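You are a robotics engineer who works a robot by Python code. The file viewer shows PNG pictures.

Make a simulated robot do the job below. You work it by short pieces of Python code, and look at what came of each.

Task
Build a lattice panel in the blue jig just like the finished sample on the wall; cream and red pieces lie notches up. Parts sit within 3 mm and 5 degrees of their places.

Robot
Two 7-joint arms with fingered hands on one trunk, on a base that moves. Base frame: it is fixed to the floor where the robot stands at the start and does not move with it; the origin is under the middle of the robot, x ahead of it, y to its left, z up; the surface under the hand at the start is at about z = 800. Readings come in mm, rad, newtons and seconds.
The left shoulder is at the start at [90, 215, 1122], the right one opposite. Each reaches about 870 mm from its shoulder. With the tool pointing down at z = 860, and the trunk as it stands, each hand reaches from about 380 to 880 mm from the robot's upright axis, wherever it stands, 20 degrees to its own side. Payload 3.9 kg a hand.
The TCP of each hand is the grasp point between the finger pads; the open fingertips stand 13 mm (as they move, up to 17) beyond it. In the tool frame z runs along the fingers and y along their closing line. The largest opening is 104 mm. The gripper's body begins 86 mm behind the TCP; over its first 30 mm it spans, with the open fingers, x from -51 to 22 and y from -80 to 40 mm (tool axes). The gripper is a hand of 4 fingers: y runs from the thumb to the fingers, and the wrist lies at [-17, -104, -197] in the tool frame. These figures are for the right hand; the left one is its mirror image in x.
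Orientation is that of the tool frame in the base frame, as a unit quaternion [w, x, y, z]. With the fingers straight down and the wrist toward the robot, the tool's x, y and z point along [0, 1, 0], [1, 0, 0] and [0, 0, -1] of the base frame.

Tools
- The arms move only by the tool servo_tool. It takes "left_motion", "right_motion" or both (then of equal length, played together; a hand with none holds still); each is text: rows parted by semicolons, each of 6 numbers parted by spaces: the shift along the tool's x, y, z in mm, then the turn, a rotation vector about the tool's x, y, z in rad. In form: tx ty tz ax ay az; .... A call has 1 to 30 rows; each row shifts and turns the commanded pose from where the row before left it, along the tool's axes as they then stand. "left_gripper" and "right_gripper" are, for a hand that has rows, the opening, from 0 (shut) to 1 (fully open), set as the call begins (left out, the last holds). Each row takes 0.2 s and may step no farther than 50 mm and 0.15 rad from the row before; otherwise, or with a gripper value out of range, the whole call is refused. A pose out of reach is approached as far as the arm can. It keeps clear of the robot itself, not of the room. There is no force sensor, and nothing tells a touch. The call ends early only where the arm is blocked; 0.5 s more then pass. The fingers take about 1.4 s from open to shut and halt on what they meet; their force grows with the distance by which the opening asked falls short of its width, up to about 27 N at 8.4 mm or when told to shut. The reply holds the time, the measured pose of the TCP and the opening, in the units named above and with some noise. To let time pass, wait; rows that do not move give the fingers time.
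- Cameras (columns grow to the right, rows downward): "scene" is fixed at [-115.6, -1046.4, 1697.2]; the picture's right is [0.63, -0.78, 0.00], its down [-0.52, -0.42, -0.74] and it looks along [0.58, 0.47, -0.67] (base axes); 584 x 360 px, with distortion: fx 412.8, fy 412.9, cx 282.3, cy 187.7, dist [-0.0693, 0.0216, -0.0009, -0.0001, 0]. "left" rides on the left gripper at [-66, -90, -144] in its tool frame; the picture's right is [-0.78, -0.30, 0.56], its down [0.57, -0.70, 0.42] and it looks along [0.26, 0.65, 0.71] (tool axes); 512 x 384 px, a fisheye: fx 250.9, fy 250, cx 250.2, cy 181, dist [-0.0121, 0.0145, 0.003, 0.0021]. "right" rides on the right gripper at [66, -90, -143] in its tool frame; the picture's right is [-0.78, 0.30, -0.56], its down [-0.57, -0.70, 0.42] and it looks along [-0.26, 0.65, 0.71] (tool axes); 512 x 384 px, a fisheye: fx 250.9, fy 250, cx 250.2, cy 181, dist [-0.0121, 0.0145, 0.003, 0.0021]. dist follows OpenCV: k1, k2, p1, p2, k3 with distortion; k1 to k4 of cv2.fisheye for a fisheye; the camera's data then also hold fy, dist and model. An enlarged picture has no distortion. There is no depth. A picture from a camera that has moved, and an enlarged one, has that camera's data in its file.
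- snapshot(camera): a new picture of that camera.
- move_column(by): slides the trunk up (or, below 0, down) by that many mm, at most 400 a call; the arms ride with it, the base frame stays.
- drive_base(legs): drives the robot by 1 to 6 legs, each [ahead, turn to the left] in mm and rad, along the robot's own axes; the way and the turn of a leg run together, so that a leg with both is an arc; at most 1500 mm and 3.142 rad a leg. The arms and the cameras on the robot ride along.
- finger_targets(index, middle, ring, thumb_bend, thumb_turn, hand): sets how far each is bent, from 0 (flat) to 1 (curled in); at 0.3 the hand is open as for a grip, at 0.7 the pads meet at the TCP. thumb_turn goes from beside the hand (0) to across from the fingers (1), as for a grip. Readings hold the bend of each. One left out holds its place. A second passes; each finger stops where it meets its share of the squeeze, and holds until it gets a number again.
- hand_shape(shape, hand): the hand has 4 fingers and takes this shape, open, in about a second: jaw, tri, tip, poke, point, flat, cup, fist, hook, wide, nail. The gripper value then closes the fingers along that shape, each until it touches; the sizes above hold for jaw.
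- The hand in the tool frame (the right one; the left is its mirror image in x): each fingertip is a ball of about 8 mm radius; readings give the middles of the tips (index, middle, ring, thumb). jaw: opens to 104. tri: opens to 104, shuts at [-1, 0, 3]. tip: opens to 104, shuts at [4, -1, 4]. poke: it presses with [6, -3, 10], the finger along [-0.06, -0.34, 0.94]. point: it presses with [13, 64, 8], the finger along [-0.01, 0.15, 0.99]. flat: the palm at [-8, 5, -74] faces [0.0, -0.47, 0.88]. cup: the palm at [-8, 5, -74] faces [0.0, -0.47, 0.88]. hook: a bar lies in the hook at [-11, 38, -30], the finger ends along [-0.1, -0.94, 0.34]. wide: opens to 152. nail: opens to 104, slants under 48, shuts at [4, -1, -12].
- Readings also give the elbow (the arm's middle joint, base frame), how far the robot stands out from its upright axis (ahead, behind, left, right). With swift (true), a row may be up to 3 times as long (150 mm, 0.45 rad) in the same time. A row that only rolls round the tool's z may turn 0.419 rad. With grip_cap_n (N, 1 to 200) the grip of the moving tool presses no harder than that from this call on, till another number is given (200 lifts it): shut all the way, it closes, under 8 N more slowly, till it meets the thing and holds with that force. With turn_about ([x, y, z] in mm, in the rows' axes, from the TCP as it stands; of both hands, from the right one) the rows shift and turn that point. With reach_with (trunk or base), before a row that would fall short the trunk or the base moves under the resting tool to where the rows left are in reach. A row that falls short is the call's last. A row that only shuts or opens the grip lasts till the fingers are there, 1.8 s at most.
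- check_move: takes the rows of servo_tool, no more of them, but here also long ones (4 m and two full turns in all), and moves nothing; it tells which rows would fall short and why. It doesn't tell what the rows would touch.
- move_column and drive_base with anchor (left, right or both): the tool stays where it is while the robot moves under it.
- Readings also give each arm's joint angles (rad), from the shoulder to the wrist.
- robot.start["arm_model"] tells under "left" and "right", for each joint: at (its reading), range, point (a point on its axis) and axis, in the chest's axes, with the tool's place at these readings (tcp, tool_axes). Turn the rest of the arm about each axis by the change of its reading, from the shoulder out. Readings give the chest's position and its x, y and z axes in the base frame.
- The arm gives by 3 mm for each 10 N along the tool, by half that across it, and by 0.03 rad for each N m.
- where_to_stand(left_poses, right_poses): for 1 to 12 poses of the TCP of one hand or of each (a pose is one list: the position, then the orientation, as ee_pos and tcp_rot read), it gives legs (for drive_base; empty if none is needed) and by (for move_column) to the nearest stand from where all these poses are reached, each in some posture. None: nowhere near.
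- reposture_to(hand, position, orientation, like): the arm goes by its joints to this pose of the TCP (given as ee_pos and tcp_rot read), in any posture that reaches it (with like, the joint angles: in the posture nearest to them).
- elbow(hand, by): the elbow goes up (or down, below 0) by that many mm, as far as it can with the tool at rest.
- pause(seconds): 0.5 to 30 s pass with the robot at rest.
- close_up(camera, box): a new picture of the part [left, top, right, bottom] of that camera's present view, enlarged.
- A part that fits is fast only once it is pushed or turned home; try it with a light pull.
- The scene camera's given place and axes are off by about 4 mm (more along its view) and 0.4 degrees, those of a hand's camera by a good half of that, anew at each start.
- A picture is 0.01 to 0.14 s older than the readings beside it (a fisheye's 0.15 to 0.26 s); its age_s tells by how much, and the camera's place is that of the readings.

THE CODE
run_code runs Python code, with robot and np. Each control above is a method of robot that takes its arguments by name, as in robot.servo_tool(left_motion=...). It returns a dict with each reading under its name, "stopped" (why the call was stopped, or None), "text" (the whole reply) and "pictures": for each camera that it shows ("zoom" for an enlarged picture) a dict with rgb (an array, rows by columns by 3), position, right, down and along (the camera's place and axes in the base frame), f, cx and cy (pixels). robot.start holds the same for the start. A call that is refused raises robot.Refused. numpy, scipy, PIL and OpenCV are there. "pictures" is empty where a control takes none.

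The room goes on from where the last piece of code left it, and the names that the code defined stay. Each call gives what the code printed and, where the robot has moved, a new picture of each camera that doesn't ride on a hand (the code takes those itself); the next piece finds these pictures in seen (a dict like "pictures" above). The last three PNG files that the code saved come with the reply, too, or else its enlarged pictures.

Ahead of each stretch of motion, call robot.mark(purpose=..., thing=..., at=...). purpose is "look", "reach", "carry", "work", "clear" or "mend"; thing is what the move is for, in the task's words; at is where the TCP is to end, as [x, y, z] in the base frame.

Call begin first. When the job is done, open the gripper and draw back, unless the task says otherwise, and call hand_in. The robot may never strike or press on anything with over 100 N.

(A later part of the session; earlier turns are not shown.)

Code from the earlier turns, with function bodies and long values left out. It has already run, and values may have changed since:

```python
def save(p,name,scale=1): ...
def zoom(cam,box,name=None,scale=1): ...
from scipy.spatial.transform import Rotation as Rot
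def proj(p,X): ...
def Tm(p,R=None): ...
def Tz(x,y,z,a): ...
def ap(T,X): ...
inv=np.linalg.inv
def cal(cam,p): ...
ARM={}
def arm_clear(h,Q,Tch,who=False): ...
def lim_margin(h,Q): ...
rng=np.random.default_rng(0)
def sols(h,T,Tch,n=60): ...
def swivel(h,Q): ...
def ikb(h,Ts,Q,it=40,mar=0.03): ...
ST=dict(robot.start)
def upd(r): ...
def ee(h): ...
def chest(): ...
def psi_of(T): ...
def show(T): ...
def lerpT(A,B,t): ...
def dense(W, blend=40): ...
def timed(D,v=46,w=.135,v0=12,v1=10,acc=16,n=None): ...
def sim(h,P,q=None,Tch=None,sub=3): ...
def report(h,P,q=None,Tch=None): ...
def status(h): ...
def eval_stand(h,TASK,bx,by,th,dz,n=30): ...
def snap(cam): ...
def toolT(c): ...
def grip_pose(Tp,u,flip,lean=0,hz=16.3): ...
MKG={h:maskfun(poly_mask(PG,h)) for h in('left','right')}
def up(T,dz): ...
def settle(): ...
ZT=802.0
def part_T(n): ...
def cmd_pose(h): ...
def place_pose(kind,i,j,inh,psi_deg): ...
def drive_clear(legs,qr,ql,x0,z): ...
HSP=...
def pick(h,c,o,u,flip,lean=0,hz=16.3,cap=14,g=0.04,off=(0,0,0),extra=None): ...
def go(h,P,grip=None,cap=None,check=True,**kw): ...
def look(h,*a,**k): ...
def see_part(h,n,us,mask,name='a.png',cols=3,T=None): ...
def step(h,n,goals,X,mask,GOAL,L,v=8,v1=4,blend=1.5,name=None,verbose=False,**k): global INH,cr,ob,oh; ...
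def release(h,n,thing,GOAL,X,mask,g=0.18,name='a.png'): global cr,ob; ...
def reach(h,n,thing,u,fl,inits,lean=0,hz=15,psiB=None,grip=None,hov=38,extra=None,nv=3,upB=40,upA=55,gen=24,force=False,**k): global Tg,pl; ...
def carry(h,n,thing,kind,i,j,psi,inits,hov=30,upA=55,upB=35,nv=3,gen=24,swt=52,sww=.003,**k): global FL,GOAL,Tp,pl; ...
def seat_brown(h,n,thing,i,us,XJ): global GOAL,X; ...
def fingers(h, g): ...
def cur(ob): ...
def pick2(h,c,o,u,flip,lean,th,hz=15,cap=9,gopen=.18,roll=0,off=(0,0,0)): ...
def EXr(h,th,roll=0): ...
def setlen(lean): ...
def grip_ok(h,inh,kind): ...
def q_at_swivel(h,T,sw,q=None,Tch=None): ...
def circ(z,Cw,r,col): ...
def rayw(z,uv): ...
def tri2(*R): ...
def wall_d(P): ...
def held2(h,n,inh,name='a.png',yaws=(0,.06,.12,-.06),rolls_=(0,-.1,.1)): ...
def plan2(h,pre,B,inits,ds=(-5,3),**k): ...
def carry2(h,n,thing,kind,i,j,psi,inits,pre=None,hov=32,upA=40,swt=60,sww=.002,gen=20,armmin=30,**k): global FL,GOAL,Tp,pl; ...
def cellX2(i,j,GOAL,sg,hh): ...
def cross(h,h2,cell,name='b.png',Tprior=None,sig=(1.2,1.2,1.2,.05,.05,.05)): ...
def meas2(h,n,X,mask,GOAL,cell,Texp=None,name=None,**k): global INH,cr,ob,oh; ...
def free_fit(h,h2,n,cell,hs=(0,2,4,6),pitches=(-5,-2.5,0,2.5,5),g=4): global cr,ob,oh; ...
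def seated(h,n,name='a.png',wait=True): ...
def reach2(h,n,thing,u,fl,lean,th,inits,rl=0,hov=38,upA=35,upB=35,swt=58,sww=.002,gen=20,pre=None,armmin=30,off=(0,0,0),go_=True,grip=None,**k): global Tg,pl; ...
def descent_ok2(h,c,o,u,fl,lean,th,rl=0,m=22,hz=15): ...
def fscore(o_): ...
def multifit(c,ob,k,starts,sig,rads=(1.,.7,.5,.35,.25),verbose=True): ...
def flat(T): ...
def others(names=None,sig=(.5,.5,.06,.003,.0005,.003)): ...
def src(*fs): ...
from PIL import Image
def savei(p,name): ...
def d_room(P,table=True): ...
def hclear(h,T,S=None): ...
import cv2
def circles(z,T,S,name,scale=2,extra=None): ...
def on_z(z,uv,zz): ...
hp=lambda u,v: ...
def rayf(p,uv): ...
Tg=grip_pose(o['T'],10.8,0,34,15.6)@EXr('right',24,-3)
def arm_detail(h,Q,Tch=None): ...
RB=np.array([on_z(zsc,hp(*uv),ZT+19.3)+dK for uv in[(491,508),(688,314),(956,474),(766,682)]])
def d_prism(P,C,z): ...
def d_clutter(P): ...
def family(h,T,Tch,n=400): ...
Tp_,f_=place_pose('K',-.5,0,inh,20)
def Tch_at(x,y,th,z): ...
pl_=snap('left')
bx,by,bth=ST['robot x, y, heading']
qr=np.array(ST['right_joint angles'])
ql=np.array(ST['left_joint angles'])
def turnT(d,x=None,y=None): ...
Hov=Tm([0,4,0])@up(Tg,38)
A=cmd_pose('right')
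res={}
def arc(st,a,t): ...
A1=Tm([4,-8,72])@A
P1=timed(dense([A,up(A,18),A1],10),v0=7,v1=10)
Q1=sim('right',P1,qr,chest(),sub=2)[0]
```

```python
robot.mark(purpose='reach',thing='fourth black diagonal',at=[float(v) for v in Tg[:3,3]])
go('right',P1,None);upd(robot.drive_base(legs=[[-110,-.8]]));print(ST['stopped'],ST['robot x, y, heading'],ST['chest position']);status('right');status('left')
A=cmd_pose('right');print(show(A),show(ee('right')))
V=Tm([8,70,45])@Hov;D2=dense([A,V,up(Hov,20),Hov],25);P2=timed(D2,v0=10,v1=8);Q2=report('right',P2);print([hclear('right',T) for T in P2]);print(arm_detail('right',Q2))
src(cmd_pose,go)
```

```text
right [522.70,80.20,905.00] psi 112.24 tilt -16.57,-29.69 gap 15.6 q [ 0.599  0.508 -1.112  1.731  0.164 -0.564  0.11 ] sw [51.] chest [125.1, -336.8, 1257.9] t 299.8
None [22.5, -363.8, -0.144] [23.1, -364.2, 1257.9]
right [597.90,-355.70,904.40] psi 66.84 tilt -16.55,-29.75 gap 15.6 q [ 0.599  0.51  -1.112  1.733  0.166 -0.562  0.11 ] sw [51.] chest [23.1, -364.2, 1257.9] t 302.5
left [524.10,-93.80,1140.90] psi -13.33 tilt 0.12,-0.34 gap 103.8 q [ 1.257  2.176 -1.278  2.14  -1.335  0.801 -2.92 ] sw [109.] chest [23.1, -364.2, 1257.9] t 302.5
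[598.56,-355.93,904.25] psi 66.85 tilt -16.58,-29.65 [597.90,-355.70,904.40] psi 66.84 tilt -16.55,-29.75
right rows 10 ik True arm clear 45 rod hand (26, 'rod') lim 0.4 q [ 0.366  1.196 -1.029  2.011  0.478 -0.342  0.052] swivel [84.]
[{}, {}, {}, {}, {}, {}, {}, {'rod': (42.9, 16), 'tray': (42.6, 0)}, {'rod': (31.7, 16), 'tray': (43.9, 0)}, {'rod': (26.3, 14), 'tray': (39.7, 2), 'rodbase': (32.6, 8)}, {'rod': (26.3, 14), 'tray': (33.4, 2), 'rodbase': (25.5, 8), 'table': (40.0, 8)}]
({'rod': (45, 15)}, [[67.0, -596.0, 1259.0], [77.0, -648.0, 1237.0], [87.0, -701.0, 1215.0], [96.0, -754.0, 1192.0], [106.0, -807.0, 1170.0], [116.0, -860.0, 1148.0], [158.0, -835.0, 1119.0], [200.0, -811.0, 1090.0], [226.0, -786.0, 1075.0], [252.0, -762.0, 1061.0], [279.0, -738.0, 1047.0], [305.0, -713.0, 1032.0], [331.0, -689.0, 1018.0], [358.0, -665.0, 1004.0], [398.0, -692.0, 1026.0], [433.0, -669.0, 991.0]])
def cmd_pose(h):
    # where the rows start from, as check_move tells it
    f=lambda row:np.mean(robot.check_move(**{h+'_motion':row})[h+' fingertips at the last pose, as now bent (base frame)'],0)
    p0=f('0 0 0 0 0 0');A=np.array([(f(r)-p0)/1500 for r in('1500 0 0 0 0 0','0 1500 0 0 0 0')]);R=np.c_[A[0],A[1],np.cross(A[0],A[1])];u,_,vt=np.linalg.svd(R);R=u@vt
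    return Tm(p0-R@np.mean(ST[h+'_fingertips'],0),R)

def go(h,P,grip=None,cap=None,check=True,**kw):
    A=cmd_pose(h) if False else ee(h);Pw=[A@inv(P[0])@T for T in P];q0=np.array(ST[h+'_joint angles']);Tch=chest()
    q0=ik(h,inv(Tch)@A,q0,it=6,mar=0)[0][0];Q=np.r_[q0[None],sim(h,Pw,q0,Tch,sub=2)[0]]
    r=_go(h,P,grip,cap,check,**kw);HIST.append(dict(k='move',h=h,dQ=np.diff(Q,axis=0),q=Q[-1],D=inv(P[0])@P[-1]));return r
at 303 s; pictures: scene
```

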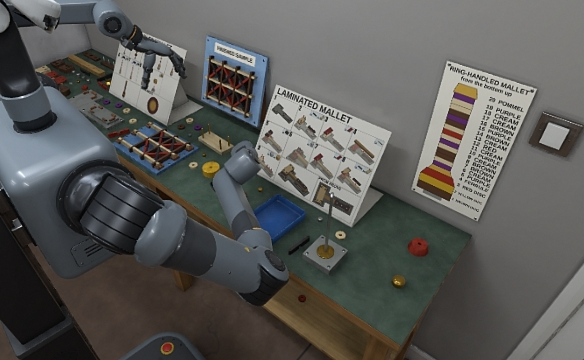

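```python
ZL1=zoom('scene',[30,45,127,105]);ZL2=zoom('scene',[60,85,157,145]);ZL3=zoom('scene',[110,115,207,175]);PL_b=snap('left')
save(ZL1,'b.png',2.4);save(ZL3,'c.png',2)
go('right',P2,None);settle();setlen(24)
c,o=see_part('right','K1',(-30,-8,12),MKG['right']);print(o['ok'])
```

```text
right [520.20,-615.70,854.90] psi 57.11 tilt -8.54,-22.39 gap 15.6 q [ 0.363  1.196 -1.023  2.011  0.497 -0.34   0.031] sw [84.] chest [23.3, -364.1, 1257.9] t 304.9
scores [501. 500. 500.]
K1 d [ 0.11  0.05  0.69 -0.06  0.14  0.08] sd [0.98 0.99 0.91 0.05 0.05 0.07]  | n440 med 0.059
cam right [-0.15  0.05  0.07  0.06  0.21 -0.02]
K1 [ 504.733 -615.292  802.021   -0.001    0.003   -0.144] moved [ 0.073  0.223  0.178 -0.092  0.181  0.279]
True
at 305 s; pictures: scene, b.png, c.png, a.png
```

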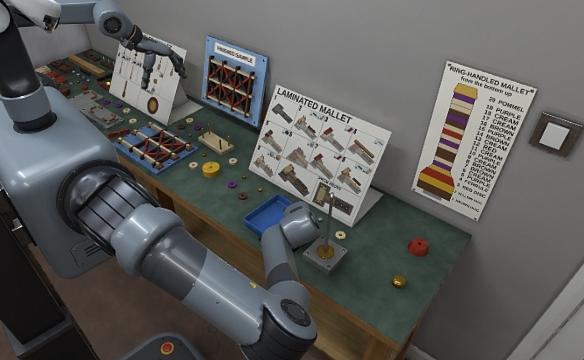

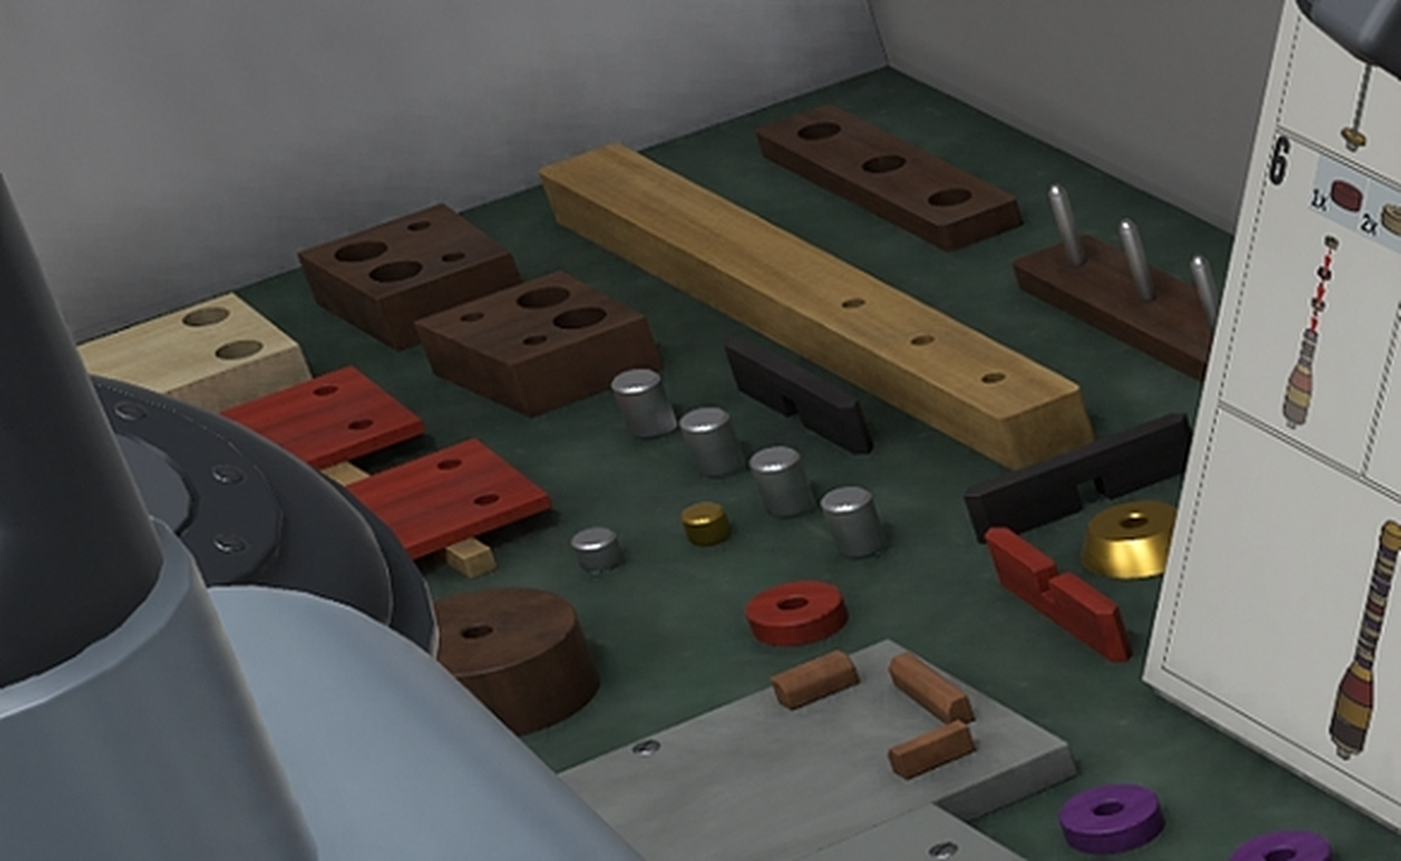

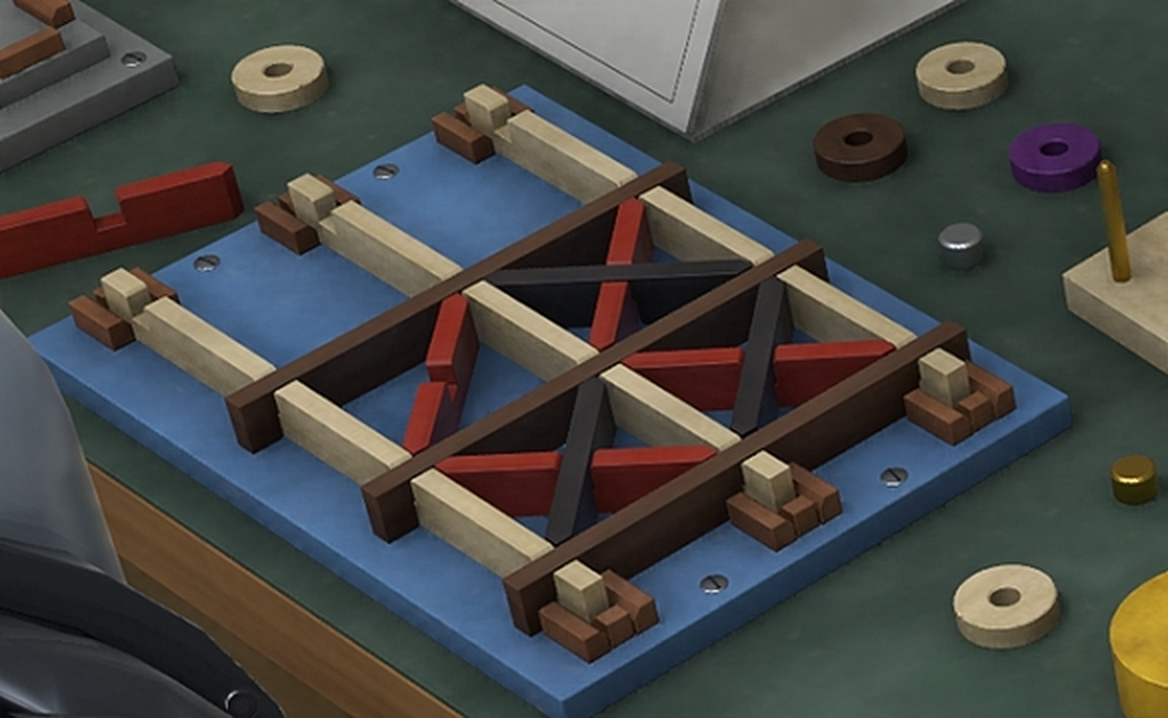

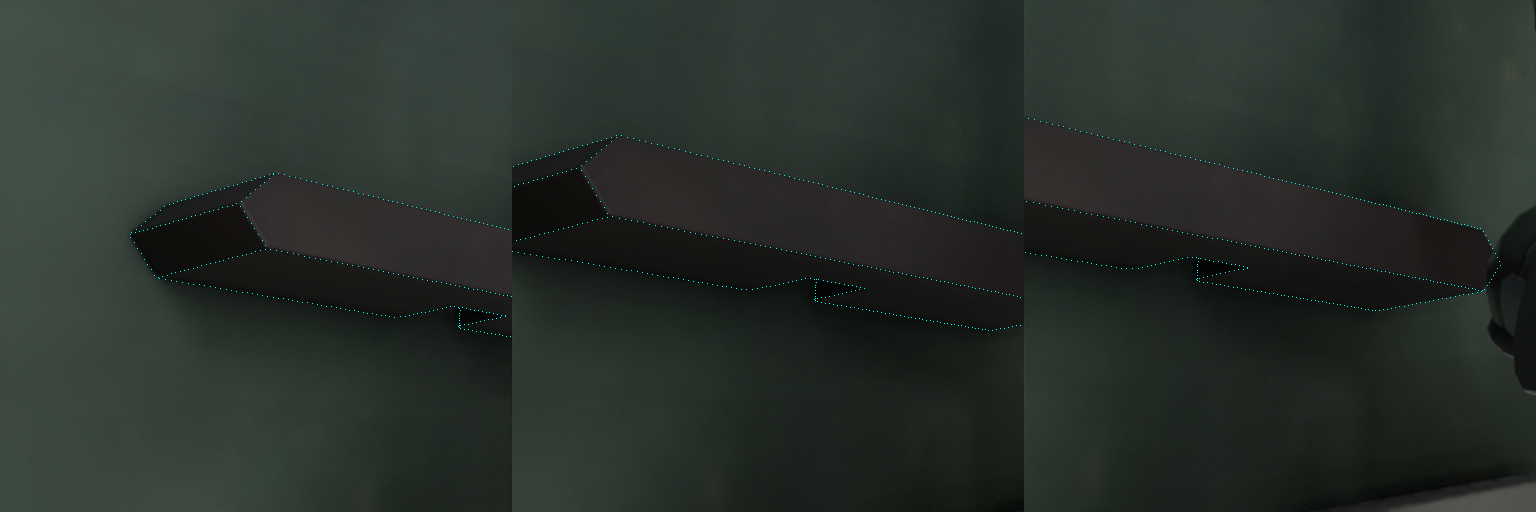

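```python
pr_=snap('right');Tc=c['T'];prc=dict(pr_);prc['position']=Tc[:3,3];prc['right'],prc['down'],prc['along']=Tc[:3,:3].T
im=cv2.resize(np.asarray(pr_['rgb']).astype(np.uint8),None,fx=2.5,fy=2.5,interpolation=cv2.INTER_CUBIC)
E=np.concatenate([np.linspace(RB[k],RB[(k+1)%4],30) for k in range(4)]+[np.linspace([524,-689,825],[524,-689,1040],40)])
for u_,v_ in proj(prc,E):cv2.circle(im,(int((u_+.5)*2.5),int((v_+.5)*2.5)),1,(0,255,255),-1)
Image.fromarray(im).save('a.png')
Tg=grip_pose(o['T']@Tm([0,.6,0]),15,0,24,16)@EXr('right',26,2);S=fingers('right',5);print(show(Tg),hclear('right',Tg),(d_clutter(ap(Tg,S[:,:3]))['rodbase']-S[:,3])[5:].round(1),ap(inv(o['T'])@Tg,np.array(ST['right_fingertips'])[[0,3]]).round(1))
Q=report('right',timed(dense([toolT(c),Tg])));print(arm_detail('right',Q)[0])
```

```text
[521.04,-618.57,819.08] psi 57.04 tilt -8.34,-22.41 {'rod': (23.0, 14), 'tray': (21.5, 2), 'rodbase': (3.5, 9), 'table': (3.2, 8)} [7.1 4.1 2.7] [[ 17.4  15.3  12.4]
 [ 11.  -15.2  11.9]]
right rows 3 ik True arm clear 43 rod hand (23, 'rod') lim 0.53 q [ 0.339  1.12  -1.044  1.907  0.464 -0.295 -0.001] swivel [82.]
{'rod': (43, 15)}
at 305 s; pictures: a.png
```

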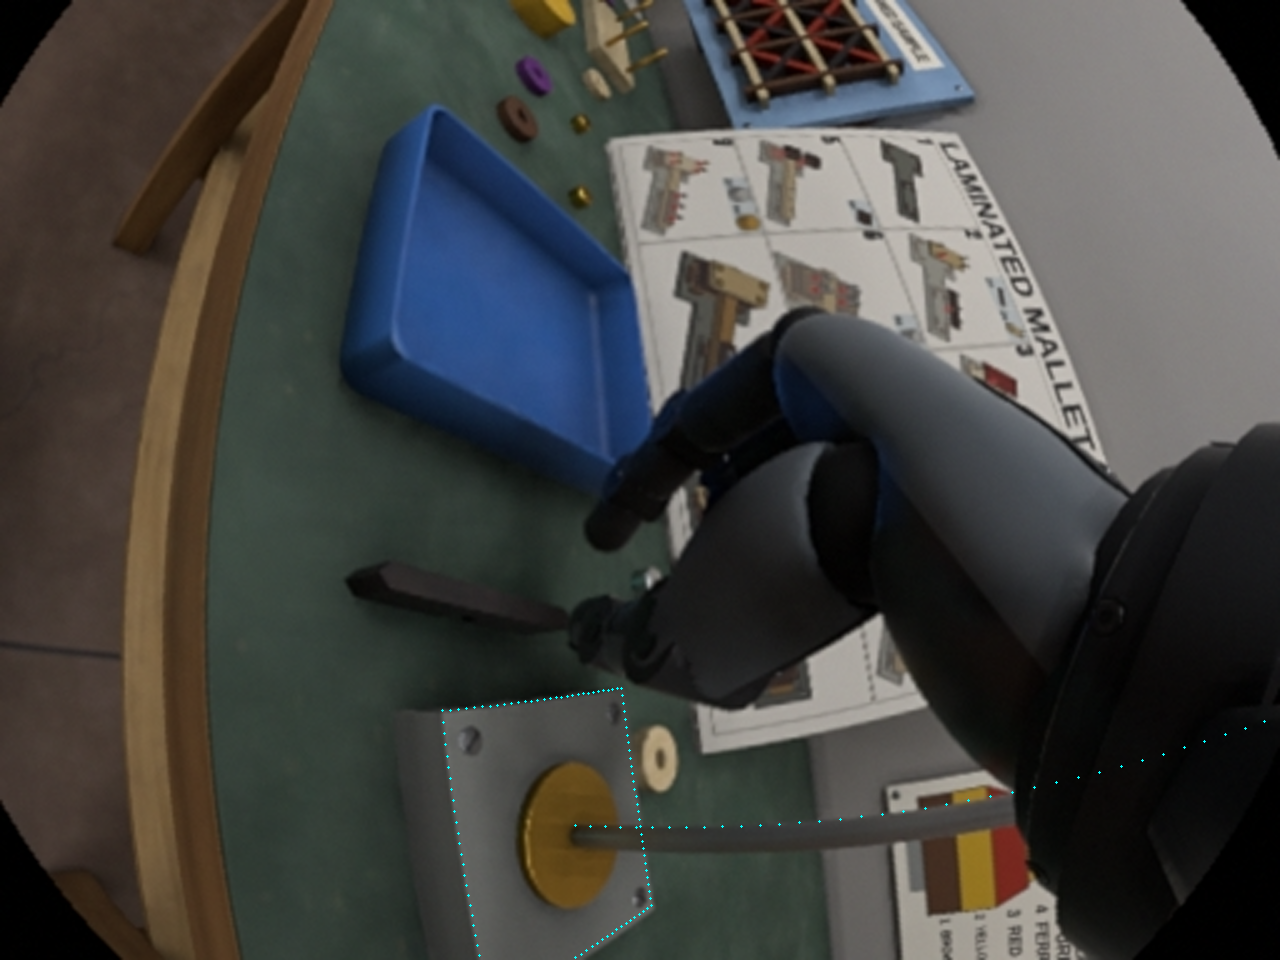

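```python
INH=pick2('right',c,o,15,0,24,26,hz=16,cap=9,gopen=None,roll=2,off=(0,.6,0));settle();VIS=1
INH0=INH.copy();INH=held2('right','K1',INH,yaws=(0,.05,-.05),rolls_=(0,-.07,-.14,.07));print(ST['right_finger_gap'],grip_ok('right',INH,'K'))
```

```text
right [522.70,-619.00,817.90] psi 57.04 tilt -8.19,-22.38 gap 15.6 q [ 0.346  1.121 -1.047  1.906  0.471 -0.298 -0.002] sw [83.] chest [23.3, -364.1, 1257.9] t 306.6
[[6.8, 7.3, 4.1], [-0.4, -11.2, 2.4]]
[376. 374. 376. 375. 372. 374. 377. 374. 374. 374. 373. 376.] n 330 0.07 change [-2.44  -3.588  2.55  -8.998  0.148  3.82 ] balls [[18.8, 9.2, 11.1], [15.0, -10.3, 9.5]] normal [0.545 0.834 0.081] sd [0.18 0.07 0.15 0.12 0.07 0.06]
3.1 True
at 308 s; pictures: scene, a.png
```

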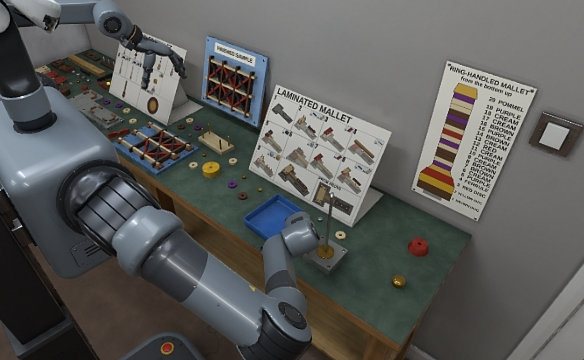

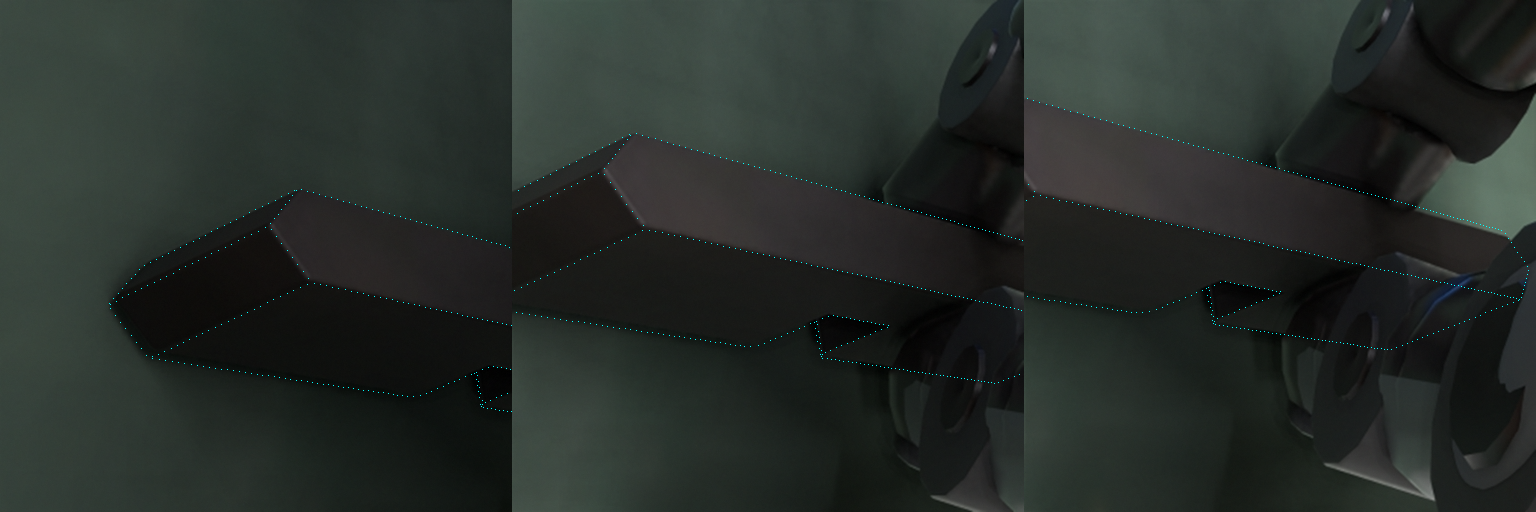

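```python
Z=cal('scene',ZL1);hq=lambda u,v,s=2.4:np.array([(u+.5)/s-.5,(v+.5)/s-.5]);ez=np.array([0,0,1.])
def vert(Z,b,t,s=2.4,zb=ZT):
    B_=on_z(Z,hq(*b,s),zb);T_,e=tri2(rayw(Z,hq(*t,s)),(B_,ez));return B_.round(1).tolist(),round(T_[2]-ZT,1),e[0]
for nm,b,t in[('beam near-left',(1015,469),(998,419)),('beam near-right',(1094,437),(1077,383)),('beam far',(555,220),(540,172)),('cyl1',(648,425),(637,383)),('cyl2',(718,462),(705,421)),('cyl3',(787,503),(775,461)),('cyl4',(857,545),(847,501)),('cone',(1138,556),(1133,517)),('block near',(530,416),(510,365)),('block right',(662,370),(647,315)),('grey jig corner',(1078,775),(1068,743)),('red ring',(798,622),(795,603)),('K5 near end',(868,452),(855,402)),('K6 near end',(980,541),(966,497)),('R3 near end',(1127,660),(1116,615)),('brown puck',(520,690),(505,625))]:print(nm,vert(Z,b,t))
print('sign corner',on_z(Z,hq(1143,678),ZT+4),'cone rim',[on_z(Z,hq(*uv),ZT).round(1) for uv in[(1083,558),(1130,579)]],'cyl rim',on_z(Z,hq(821,503),ZT+19).round(1),on_z(Z,hq(874,500),ZT+19).round(1))
for n in['R3','K5','K6','R2','B4']:print(n,ap(part_T(n),[[-41,0,0],[41,0,0]]).round(1).tolist())
save(ZL2,'a.png',2.4);save(PL_b,'b.png',2)
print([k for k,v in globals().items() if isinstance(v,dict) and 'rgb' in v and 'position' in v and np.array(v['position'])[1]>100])
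```

```text
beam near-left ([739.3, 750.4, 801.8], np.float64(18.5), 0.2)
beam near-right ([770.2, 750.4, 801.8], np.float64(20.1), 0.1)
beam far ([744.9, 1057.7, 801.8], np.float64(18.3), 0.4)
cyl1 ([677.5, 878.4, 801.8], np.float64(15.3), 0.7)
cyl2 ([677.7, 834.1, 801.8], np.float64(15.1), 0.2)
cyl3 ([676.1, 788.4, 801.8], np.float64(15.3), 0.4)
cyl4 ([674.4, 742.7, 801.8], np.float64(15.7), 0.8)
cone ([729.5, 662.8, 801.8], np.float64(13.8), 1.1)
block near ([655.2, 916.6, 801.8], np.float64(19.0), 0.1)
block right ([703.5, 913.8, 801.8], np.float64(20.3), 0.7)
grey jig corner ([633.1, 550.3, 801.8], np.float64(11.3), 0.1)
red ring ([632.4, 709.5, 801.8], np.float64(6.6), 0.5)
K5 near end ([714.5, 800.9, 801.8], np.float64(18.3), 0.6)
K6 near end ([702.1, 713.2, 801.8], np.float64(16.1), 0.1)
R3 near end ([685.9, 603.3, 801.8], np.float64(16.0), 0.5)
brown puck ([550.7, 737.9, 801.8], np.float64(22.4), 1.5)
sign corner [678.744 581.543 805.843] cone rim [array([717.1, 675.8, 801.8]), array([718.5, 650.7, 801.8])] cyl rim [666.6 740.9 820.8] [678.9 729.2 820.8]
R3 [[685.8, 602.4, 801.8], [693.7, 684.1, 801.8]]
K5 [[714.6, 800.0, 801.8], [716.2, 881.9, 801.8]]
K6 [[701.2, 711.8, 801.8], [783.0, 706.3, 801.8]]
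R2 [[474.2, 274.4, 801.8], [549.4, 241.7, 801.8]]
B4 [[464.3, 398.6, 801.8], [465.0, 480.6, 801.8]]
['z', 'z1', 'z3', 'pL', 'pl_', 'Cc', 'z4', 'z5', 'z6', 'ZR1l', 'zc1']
at 308 s; pictures: a.png, b.png
```

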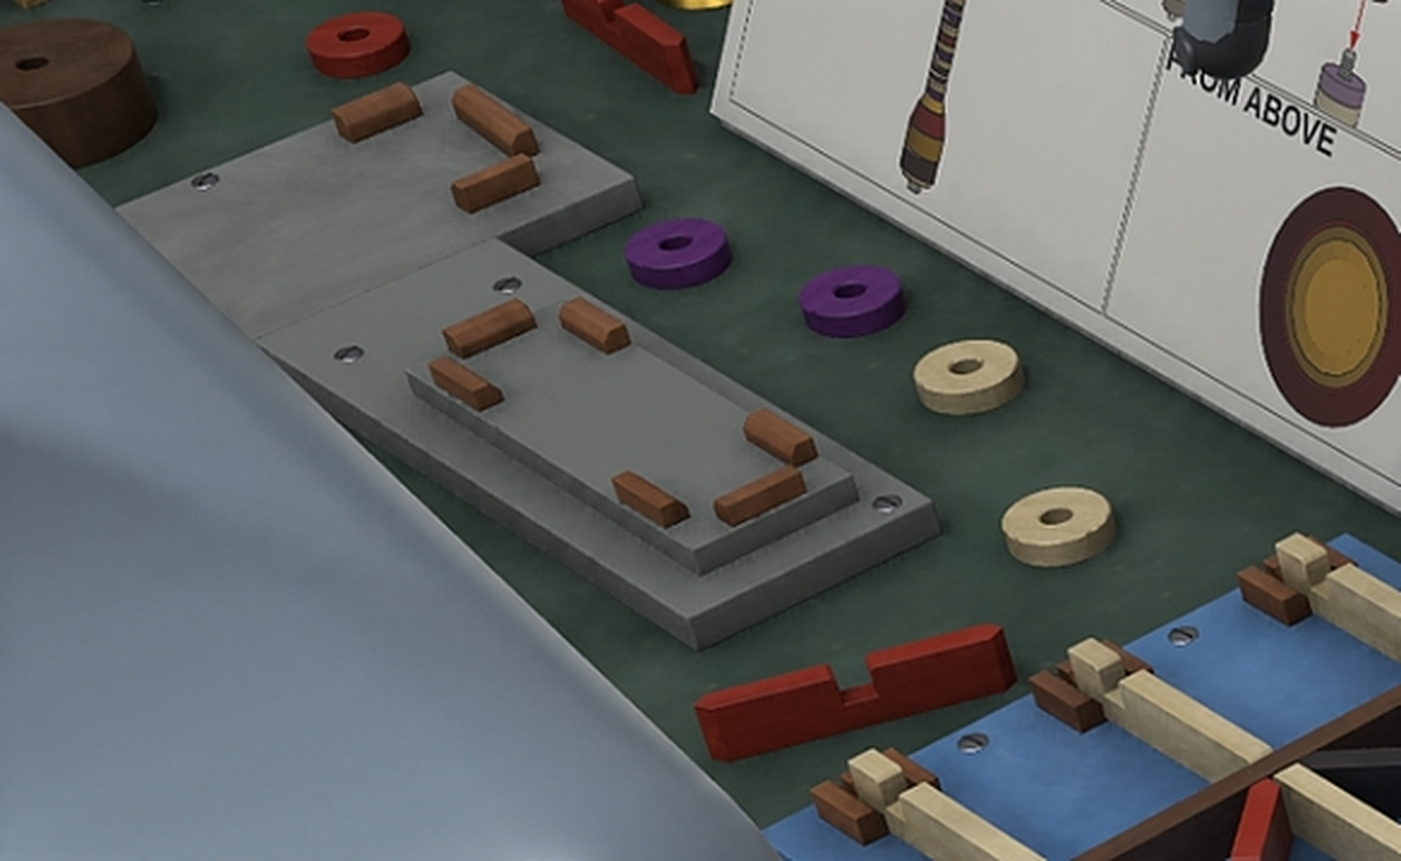

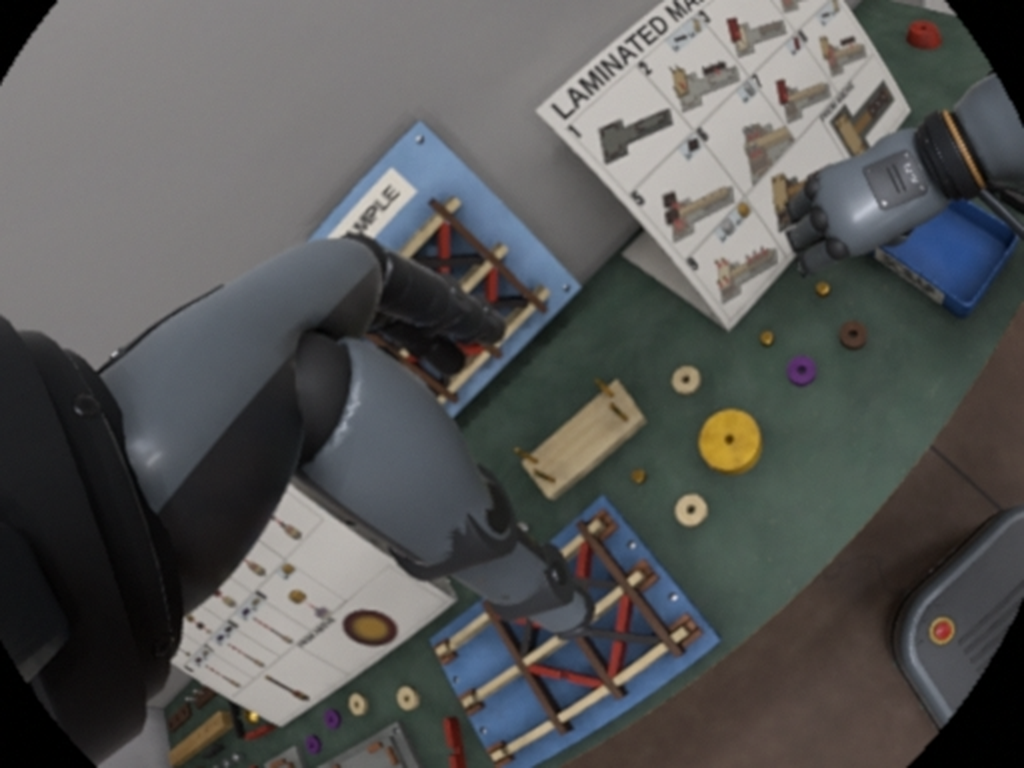

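```python
import linecache
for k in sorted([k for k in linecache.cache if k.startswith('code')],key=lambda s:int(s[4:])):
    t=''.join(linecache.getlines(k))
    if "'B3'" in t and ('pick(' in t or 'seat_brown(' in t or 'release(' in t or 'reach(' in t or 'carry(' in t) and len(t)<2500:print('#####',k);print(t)
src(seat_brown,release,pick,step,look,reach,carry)
Z2=cal('scene',ZL2)
for nm,b,t in[('grey corner',(697,650),(694,618)),('grey right',(940,532),(933,500))]:print(nm,vert(Z2,b,t))
print([on_z(Z2,hq(*uv),ZT+11.3).round(1).tolist() for uv in[(258,342),(497,239),(697,573),(858,498)]],vert(Z2,(697,573),(694,547),zb=ZT+11.3),on_z(Z2,hq(408,372),ZT+20.5).round(1))
print('R2 seen',[on_z(Z2,hq(*uv),ZT+17.4).round(1).tolist() for uv in[(694,706),(1004,629)]])
```

```text
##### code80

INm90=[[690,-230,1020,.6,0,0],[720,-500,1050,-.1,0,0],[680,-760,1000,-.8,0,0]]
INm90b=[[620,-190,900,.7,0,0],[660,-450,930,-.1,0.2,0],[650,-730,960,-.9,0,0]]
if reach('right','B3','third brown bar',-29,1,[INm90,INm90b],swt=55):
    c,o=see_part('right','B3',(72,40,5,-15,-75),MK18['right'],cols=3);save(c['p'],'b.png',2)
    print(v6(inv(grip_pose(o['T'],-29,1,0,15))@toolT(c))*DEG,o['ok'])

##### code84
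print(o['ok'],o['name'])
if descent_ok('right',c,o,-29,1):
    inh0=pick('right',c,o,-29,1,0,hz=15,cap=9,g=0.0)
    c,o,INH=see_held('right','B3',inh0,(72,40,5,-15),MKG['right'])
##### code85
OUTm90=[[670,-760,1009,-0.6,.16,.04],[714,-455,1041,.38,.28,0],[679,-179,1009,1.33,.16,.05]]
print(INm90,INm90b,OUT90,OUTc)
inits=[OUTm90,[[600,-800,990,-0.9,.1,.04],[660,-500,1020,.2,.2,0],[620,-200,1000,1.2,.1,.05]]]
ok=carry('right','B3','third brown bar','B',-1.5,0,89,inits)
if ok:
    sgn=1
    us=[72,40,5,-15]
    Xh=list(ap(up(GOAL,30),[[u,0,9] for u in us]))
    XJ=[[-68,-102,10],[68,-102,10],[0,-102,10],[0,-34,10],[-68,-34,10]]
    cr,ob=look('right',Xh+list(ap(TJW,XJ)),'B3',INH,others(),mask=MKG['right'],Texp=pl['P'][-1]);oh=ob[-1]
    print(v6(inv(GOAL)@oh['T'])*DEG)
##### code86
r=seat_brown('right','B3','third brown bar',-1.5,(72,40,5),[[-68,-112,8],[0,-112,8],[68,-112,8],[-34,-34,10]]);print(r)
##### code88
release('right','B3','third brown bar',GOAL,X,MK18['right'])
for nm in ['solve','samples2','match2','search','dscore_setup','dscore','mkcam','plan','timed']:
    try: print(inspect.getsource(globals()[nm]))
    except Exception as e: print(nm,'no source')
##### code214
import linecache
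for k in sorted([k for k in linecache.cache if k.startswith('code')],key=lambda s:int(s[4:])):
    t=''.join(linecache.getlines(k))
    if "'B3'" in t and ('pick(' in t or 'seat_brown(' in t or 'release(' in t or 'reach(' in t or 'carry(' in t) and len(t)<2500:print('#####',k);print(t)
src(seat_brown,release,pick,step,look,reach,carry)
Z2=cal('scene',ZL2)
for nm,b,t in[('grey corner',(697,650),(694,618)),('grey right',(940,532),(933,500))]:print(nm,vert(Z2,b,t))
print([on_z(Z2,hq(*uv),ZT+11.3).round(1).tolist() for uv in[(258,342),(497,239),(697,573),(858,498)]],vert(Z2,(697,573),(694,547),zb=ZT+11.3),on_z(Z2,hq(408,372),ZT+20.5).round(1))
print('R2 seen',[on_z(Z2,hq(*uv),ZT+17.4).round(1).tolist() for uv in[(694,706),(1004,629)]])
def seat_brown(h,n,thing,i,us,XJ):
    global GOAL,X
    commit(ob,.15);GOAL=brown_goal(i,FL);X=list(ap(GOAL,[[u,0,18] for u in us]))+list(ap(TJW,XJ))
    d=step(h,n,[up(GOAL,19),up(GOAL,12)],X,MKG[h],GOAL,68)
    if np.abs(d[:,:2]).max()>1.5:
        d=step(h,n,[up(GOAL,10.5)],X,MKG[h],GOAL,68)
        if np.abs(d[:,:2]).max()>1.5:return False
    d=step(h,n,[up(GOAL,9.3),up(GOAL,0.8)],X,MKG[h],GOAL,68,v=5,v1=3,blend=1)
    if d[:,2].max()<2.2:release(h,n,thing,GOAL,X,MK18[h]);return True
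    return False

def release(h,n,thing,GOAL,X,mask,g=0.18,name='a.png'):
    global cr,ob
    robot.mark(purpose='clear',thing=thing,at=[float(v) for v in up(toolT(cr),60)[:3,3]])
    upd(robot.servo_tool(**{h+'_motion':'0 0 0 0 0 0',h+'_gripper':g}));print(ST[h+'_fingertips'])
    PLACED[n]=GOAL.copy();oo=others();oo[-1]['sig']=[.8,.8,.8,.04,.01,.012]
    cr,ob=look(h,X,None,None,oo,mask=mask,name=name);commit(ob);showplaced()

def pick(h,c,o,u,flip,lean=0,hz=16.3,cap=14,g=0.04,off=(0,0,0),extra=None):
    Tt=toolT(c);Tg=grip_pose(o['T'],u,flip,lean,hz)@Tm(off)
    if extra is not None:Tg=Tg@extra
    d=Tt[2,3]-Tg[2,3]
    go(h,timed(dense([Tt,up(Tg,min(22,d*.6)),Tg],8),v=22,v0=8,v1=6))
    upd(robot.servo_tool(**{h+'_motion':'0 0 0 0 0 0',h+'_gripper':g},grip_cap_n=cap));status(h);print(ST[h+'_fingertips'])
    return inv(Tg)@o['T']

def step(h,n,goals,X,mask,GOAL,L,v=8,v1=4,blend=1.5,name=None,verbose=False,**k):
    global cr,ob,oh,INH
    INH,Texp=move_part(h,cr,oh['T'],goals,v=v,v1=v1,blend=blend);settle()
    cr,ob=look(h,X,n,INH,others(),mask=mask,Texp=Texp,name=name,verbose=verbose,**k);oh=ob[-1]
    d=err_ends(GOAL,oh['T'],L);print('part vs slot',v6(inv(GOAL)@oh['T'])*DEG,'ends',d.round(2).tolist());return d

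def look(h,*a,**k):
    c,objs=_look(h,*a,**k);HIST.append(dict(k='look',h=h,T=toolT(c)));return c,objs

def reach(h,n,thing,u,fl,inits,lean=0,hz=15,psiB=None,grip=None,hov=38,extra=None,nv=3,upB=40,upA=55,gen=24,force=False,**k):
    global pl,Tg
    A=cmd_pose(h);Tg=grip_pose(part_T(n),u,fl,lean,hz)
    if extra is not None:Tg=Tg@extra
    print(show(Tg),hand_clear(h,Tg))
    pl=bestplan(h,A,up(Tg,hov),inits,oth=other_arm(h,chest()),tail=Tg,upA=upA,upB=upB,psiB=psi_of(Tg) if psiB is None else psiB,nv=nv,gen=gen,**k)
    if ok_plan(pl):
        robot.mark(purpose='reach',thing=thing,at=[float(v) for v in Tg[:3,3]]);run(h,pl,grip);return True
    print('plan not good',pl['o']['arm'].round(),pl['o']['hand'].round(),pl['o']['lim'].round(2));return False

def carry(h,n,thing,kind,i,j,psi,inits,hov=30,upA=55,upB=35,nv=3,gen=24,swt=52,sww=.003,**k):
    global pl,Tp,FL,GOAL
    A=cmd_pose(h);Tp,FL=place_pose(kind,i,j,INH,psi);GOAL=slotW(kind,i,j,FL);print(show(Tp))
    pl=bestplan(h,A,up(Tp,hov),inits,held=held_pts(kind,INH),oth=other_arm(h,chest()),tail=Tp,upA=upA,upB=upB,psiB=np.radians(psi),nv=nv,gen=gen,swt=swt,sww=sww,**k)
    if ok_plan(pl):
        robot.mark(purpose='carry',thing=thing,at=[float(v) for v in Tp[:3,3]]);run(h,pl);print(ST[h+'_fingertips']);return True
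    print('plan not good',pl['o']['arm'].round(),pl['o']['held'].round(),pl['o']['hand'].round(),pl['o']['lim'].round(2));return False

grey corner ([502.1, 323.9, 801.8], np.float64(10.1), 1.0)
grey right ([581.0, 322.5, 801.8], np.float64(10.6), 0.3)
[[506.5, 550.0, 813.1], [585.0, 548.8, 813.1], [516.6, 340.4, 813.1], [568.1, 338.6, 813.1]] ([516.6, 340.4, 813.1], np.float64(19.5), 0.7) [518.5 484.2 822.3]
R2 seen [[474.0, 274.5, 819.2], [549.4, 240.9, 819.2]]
at 308 s; pictures: none, as the robot has not moved
```

```python
def cylD(P,x,y,r,z):return np.hypot(np.clip(np.hypot(P[...,0]-x,P[...,1]-y)-r,0,None),np.clip(P[...,2]-z,0,None))
def boxD(P,x0,x1,y0,y1,z):return np.sqrt(np.clip(np.maximum(x0-P[...,0],P[...,0]-x1),0,None)**2+np.clip(np.maximum(y0-P[...,1],P[...,1]-y1),0,None)**2+np.clip(P[...,2]-z,0,None)**2)
LOOSE=['B4','R2','R3','K5','K6'];CONE=[729.5,663.]
d_clutter2=d_clutter
def d_left(P):
    d={'beam':d_prism(P,[[739.3,750],[771,750],[776,1058],[744.5,1058]],ZT+20),'cyls':np.minimum.reduce([cylD(P,x,y,9.3,ZT+16) for x,y in[(677.5,878.4),(677.7,834.1),(676.1,788.4),(674.4,742.7)]]),
       'cap':np.minimum(cylD(P,*CONE,14.5,ZT+13.5),cylD(P,*CONE,17.5,ZT+5)),'blocks':boxD(P,560,705,912,1050,ZT+21),'spins':boxD(P,795,850,690,880,ZT+50),'puck':cylD(P,551,738,30,ZT+24),
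       'grey':np.minimum.reduce([boxD(P,502,586,322,552,ZT+11.5),boxD(P,516,571,338,486,ZT+27),boxD(P,455,636,549,645,ZT+19)]),'blue':boxD(P,455,640,-50,212,ZT+12)}
    return d
def d_clutter(P):
    d=dict(d_clutter2(P));l=d_left(P);l.pop('blue');d.update(l);return d
def lclear(T,skip=None,g=5,h='left'):
    S=np.r_[fingers(h,g),HSP[[1,3,4,5,6,7,9,10,11,12,13,14,15,16,17,18,19]]*([1,1,1,1] if h=='right' else[-1,1,1,1])];P=ap(T,S[:,:3]);d=dict(d_room(P,False));d.update(d_left(P));d['table']=P[:,2]-ZT
    for n in LOOSE:
        if n!=skip:d[n]=d_prism(P,ap(part_T(n),np.array([[-1,-1,0],[1,-1,0],[1,1,0],[-1,1,0]])*[84 if n[0]=='B' else 41,4,0]),ZT+17.5)
    return {k:(round(float((v-S[:,3]).min()),1),int((v-S[:,3]).argmin())) for k,v in d.items() if (v-S[:,3]).min()<25}
for n,us in[('R2',11),('R3',11),('K5',15.5),('K6',15.5)]:
    for fl in(0,1):
        s=1 if fl else -1
        for u,lean in[(us*s,8*s),(us*s,16*s),(-us*s,0)]:
            T=grip_pose(part_T(n),u,fl,lean,15)@EXr('left',24,-3)
            if -130<np.degrees(psi_of(T))<120:print(n,'fl',fl,'u',u,'lean',lean,show(T),lclear(T,n))
```

```text
R2 fl 0 u -11 lean -8 [498.35,262.01,817.20] psi 89.91 tilt -5.96,6.12 {'blue': (19.1, 14), 'table': (1.9, 5)}
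R2 fl 0 u -11 lean -16 [498.91,261.77,817.57] psi 88.94 tilt -9.05,13.52 {'blue': (17.1, 14), 'table': (1.6, 5)}
R2 fl 0 u 11 lean 0 [518.01,253.43,816.76] psi 90.47 tilt -2.74,-1.22 {'blue': (14.5, 7), 'table': (2.2, 5)}
R2 fl 1 u 11 lean 8 [525.26,254.07,817.20] psi -90.09 tilt -5.96,6.12 {'blue': (10.9, 2), 'table': (1.9, 5)}
R2 fl 1 u 11 lean 16 [524.71,254.32,817.57] psi -91.06 tilt -9.05,13.52 {'blue': (11.8, 2), 'table': (1.6, 5)}
R2 fl 1 u -11 lean 0 [505.60,262.65,816.76] psi -89.53 tilt -2.74,-1.22 {'blue': (17.8, 2), 'table': (2.2, 5)}
R3 fl 1 u 11 lean 8 [689.37,657.27,817.20] psi 17.96 tilt -5.96,6.12 {'cap': (-1.1, 1), 'grey': (19.3, 14), 'table': (1.9, 5)}
R3 fl 1 u 11 lean 16 [689.31,656.66,817.57] psi 16.98 tilt -9.05,13.52 {'cap': (-0.4, 1), 'grey': (18.2, 14), 'table': (1.6, 5)}
R3 fl 1 u -11 lean 0 [687.31,635.92,816.76] psi 18.52 tilt -2.74,-1.22 {'cap': (9.6, 2), 'grey': (18.3, 14), 'table': (2.2, 5)}
K5 fl 1 u 15.5 lean 8 [714.06,859.41,817.20] psi 22.35 tilt -5.96,6.12 {'beam': (-5.6, 2), 'cyls': (6.3, 7), 'table': (1.9, 5)}
K5 fl 1 u 15.5 lean 16 [714.05,858.80,817.57] psi 21.37 tilt -9.05,13.52 {'beam': (-5.0, 2), 'cyls': (4.1, 7), 'table': (1.6, 5)}
K5 fl 1 u -15.5 lean 0 [713.46,828.96,816.76] psi 22.90 tilt -2.74,-1.22 {'beam': (-6.4, 2), 'cyls': (4.3, 6), 'table': (2.2, 5)}
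K6 fl 0 u -15.5 lean -8 [723.59,708.51,817.20] psi 109.63 tilt -5.96,6.12 {'lsign': (17.5, 22), 'beam': (13.0, 2), 'cap': (5.8, 6), 'table': (1.9, 5), 'R3': (23.4, 5)}
K6 fl 0 u -15.5 lean -16 [724.19,708.47,817.57] psi 108.65 tilt -9.05,13.52 {'lsign': (16.9, 22), 'wall': (10.1, 23), 'beam': (12.0, 2), 'cap': (5.5, 6), 'table': (1.6, 5), 'R3': (23.4, 5)}
K6 fl 0 u 15.5 lean 0 [753.97,706.47,816.76] psi 110.19 tilt -2.74,-1.22 {'lsign': (16.3, 22), 'wall': (15.0, 23), 'beam': (7.6, 2), 'cap': (16.6, 5), 'spins': (20.5, 14), 'table': (2.2, 5)}
K6 fl 1 u 15.5 lean 8 [760.58,709.52,817.20] psi -70.37 tilt -5.96,6.12 {'beam': (8.4, 14), 'cap': (15.6, 2), 'spins': (-5.2, 10), 'table': (1.9, 5)}
K6 fl 1 u 15.5 lean 16 [759.97,709.56,817.57] psi -71.35 tilt -9.05,13.52 {'beam': (7.2, 14), 'cap': (14.6, 2), 'spins': (1.8, 10), 'table': (1.6, 5)}
K6 fl 1 u -15.5 lean 0 [730.20,711.56,816.76] psi -69.81 tilt -2.74,-1.22 {'beam': (14.3, 7), 'cap': (2.3, 2), 'spins': (13.0, 10), 'table': (2.2, 5), 'R3': (24.9, 1)}
at 308 s; pictures: none, as the robot has not moved
```

```python
print('pins board',vert(Z,(1020,290),(1013,263)),[vert(Z,b,t,zb=ZT+10) for b,t in[((1075,262),(1055,187)),((1143,297),(1126,221))]])
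TASKL={}
def addtask(n,u,fl,lean,th,rl,kind,cells,psi,hz=15):
    T=grip_pose(part_T(n),u,fl,lean,hz)@(EXr('left',th,rl) if th else np.eye(4));TASKL['pick '+n]=T;inh=inv(T)@part_T(n)
    for i,j in cells:TASKL['put %s %.1f'%(kind,i)]=place_pose(kind,i,j,inh,psi)[0]
addtask('B4',29,1,0,0,0,'B',[(1.5,0)],-90);addtask('R2',11,1,12,24,-3,'R',[(-.5,1),(.5,1)],-111);addtask('R3',11,1,12,24,-8,'R',[],0);addtask('K5',16,1,12,24,-10,'K',[(-.5,1),(.5,1)],-21);addtask('K6',15.5,1,18,24,-3,'K',[],0)
for k,T in TASKL.items():print(k,show(T))
def best_post(h,T,Tch,n=150):
    L=ARM[h]['lim'];Ts=np.repeat((inv(Tch)@T)[None],n,0);Q0=rng.uniform(L[:,0],L[:,1],(n,7));Q0[:,0]=rng.uniform(-.8,1.6,n);Q0[:,1]=rng.uniform(0,1.5,n);Q0[:,2]=rng.uniform(-1.5,1.5,n);Q0[:,3]=1.4
    Q,ok=ikb(h,Ts,Q0,30);w=np.degrees(swivel(h,Q));ok=ok&(Q[:,3]>.3)&(w>30)&(w<95)
    if not ok.any():return '   --   '
    Q=Q[ok];w=w[ok];cl=arm_clear(h,Q,Tch);lm=lim_margin(h,Q);k=np.argmax(np.minimum(cl/45,lm/.4));return '%3d/%.2f/e%.1f'%(cl[k],lm[k],Q[k,3])
for st in[(130,390,-.63,1258),(130,390,-.4,1258),(130,450,-.63,1258),(130,330,-.4,1258),(90,400,-.5,1258),(130,400,-.5,1180),(90,400,-.5,1180)]:
    Tc=Tch_at(*st);print(st,' '.join(k.replace('pick ','').replace('put ','>')+' '+best_post('left',T,Tc) for k,T in TASKL.items()),'K1',best_post('right',Tp_,Tc))
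```

```text
pins board ([820.0, 872.7, 801.8], np.float64(10.2), 0.2) [([835.3, 856.4, 811.8], np.float64(38.1), 0.5), ([834.2, 812.4, 811.8], np.float64(38.2), 0.9)]
pick B4 [464.89,468.56,816.84] psi -0.50 tilt 0.00,0.00
put B 1.5 [576.93,182.43,828.80] psi -91.09 tilt 0.00,0.00
pick R2 [524.99,254.19,817.40] psi -90.52 tilt -7.53,9.81
put R -0.5 [524.00,141.03,829.35] psi -113.05 tilt -7.53,9.81
put R 0.5 [591.99,139.74,829.35] psi -113.05 tilt -7.53,9.81
pick R3 [689.03,657.03,817.24] psi 16.81 tilt -12.04,7.88
pick K5 [713.63,859.67,817.16] psi 20.95 tilt -13.85,7.12
put K -0.5 [525.24,164.16,829.12] psi -24.01 tilt -13.85,7.12
put K 0.5 [593.23,162.86,829.12] psi -24.01 tilt -13.85,7.12
pick K6 [759.81,709.57,817.65] psi -71.65 tilt -9.80,15.39
(130, 390, -0.63, 1258) B4  77/0.13/e2.4 >B 1.5  79/0.55/e2.0 R2  57/0.51/e2.0 >R -0.5  69/0.80/e1.7 >R 0.5  69/0.65/e1.9 R3  50/0.50/e2.0 K5  47/0.44/e1.7 >K -0.5  59/0.42/e1.9 >K 0.5  56/0.50/e1.9 K6  52/0.54/e1.5 K1  63/0.62/e1.9
(130, 390, -0.4, 1258) B4  77/0.16/e2.4 >B 1.5  79/0.73/e1.8 R2  57/0.52/e1.9 >R -0.5  69/0.71/e1.8 >R 0.5  69/0.85/e1.7 R3  50/0.52/e2.0 K5  47/0.73/e1.7 >K -0.5  59/0.54/e1.7 >K 0.5  57/0.59/e1.7 K6  52/0.81/e1.4 K1  63/0.49/e2.0
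(130, 450, -0.63, 1258) B4  77/0.14/e2.4 >B 1.5  79/0.70/e1.8 R2  57/0.47/e2.0 >R -0.5  69/0.66/e1.9 >R 0.5  69/0.82/e1.7 R3  50/0.45/e2.1 K5  47/0.53/e1.8 >K -0.5  59/0.45/e1.7 >K 0.5  59/0.52/e1.7 K6  52/0.78/e1.7 K1  63/0.65/e1.9
(130, 330, -0.4, 1258) B4  77/0.14/e2.4 >B 1.5  78/0.66/e1.6 R2  57/0.57/e1.9 >R -0.5  69/0.87/e1.6 >R 0.5  69/0.72/e1.8 R3  50/0.60/e1.9 K5  47/0.81/e1.6 >K -0.5  59/0.55/e1.9 >K 0.5  59/0.60/e1.9 K6  52/0.95/e1.2 K1  63/0.47/e2.0
(90, 400, -0.5, 1258) B4  77/0.18/e2.3 >B 1.5  79/0.73/e1.8 R2  57/0.63/e1.8 >R -0.5  69/1.03/e1.5 >R 0.5  69/0.93/e1.6 R3  50/0.64/e1.9 K5  47/0.78/e1.6 >K -0.5  59/0.55/e1.7 >K 0.5  59/0.67/e1.7 K6  52/0.90/e1.3 K1  63/0.65/e1.9
(130, 400, -0.5, 1180) B4    --    >B 1.5  55/0.49/e2.0 R2  28/0.40/e2.1 >R -0.5  69/0.63/e1.7 >R 0.5  69/0.62/e1.9 R3  35/0.31/e2.2 K5  47/0.52/e1.9 >K -0.5  59/0.31/e2.1 >K 0.5  59/0.46/e2.0 K6  52/0.62/e1.7 K1  63/0.33/e2.2
(90, 400, -0.5, 1180) B4    --    >B 1.5  79/0.59/e1.9 R2  57/0.40/e2.0 >R -0.5  69/0.75/e1.6 >R 0.5  69/0.75/e1.8 R3  47/0.41/e2.1 K5  47/0.61/e1.8 >K -0.5  59/0.36/e2.0 >K 0.5  58/0.56/e1.9 K6  52/0.73/e1.5 K1  63/0.45/e2.1
at 308 s; pictures: none, as the robot has not moved
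```

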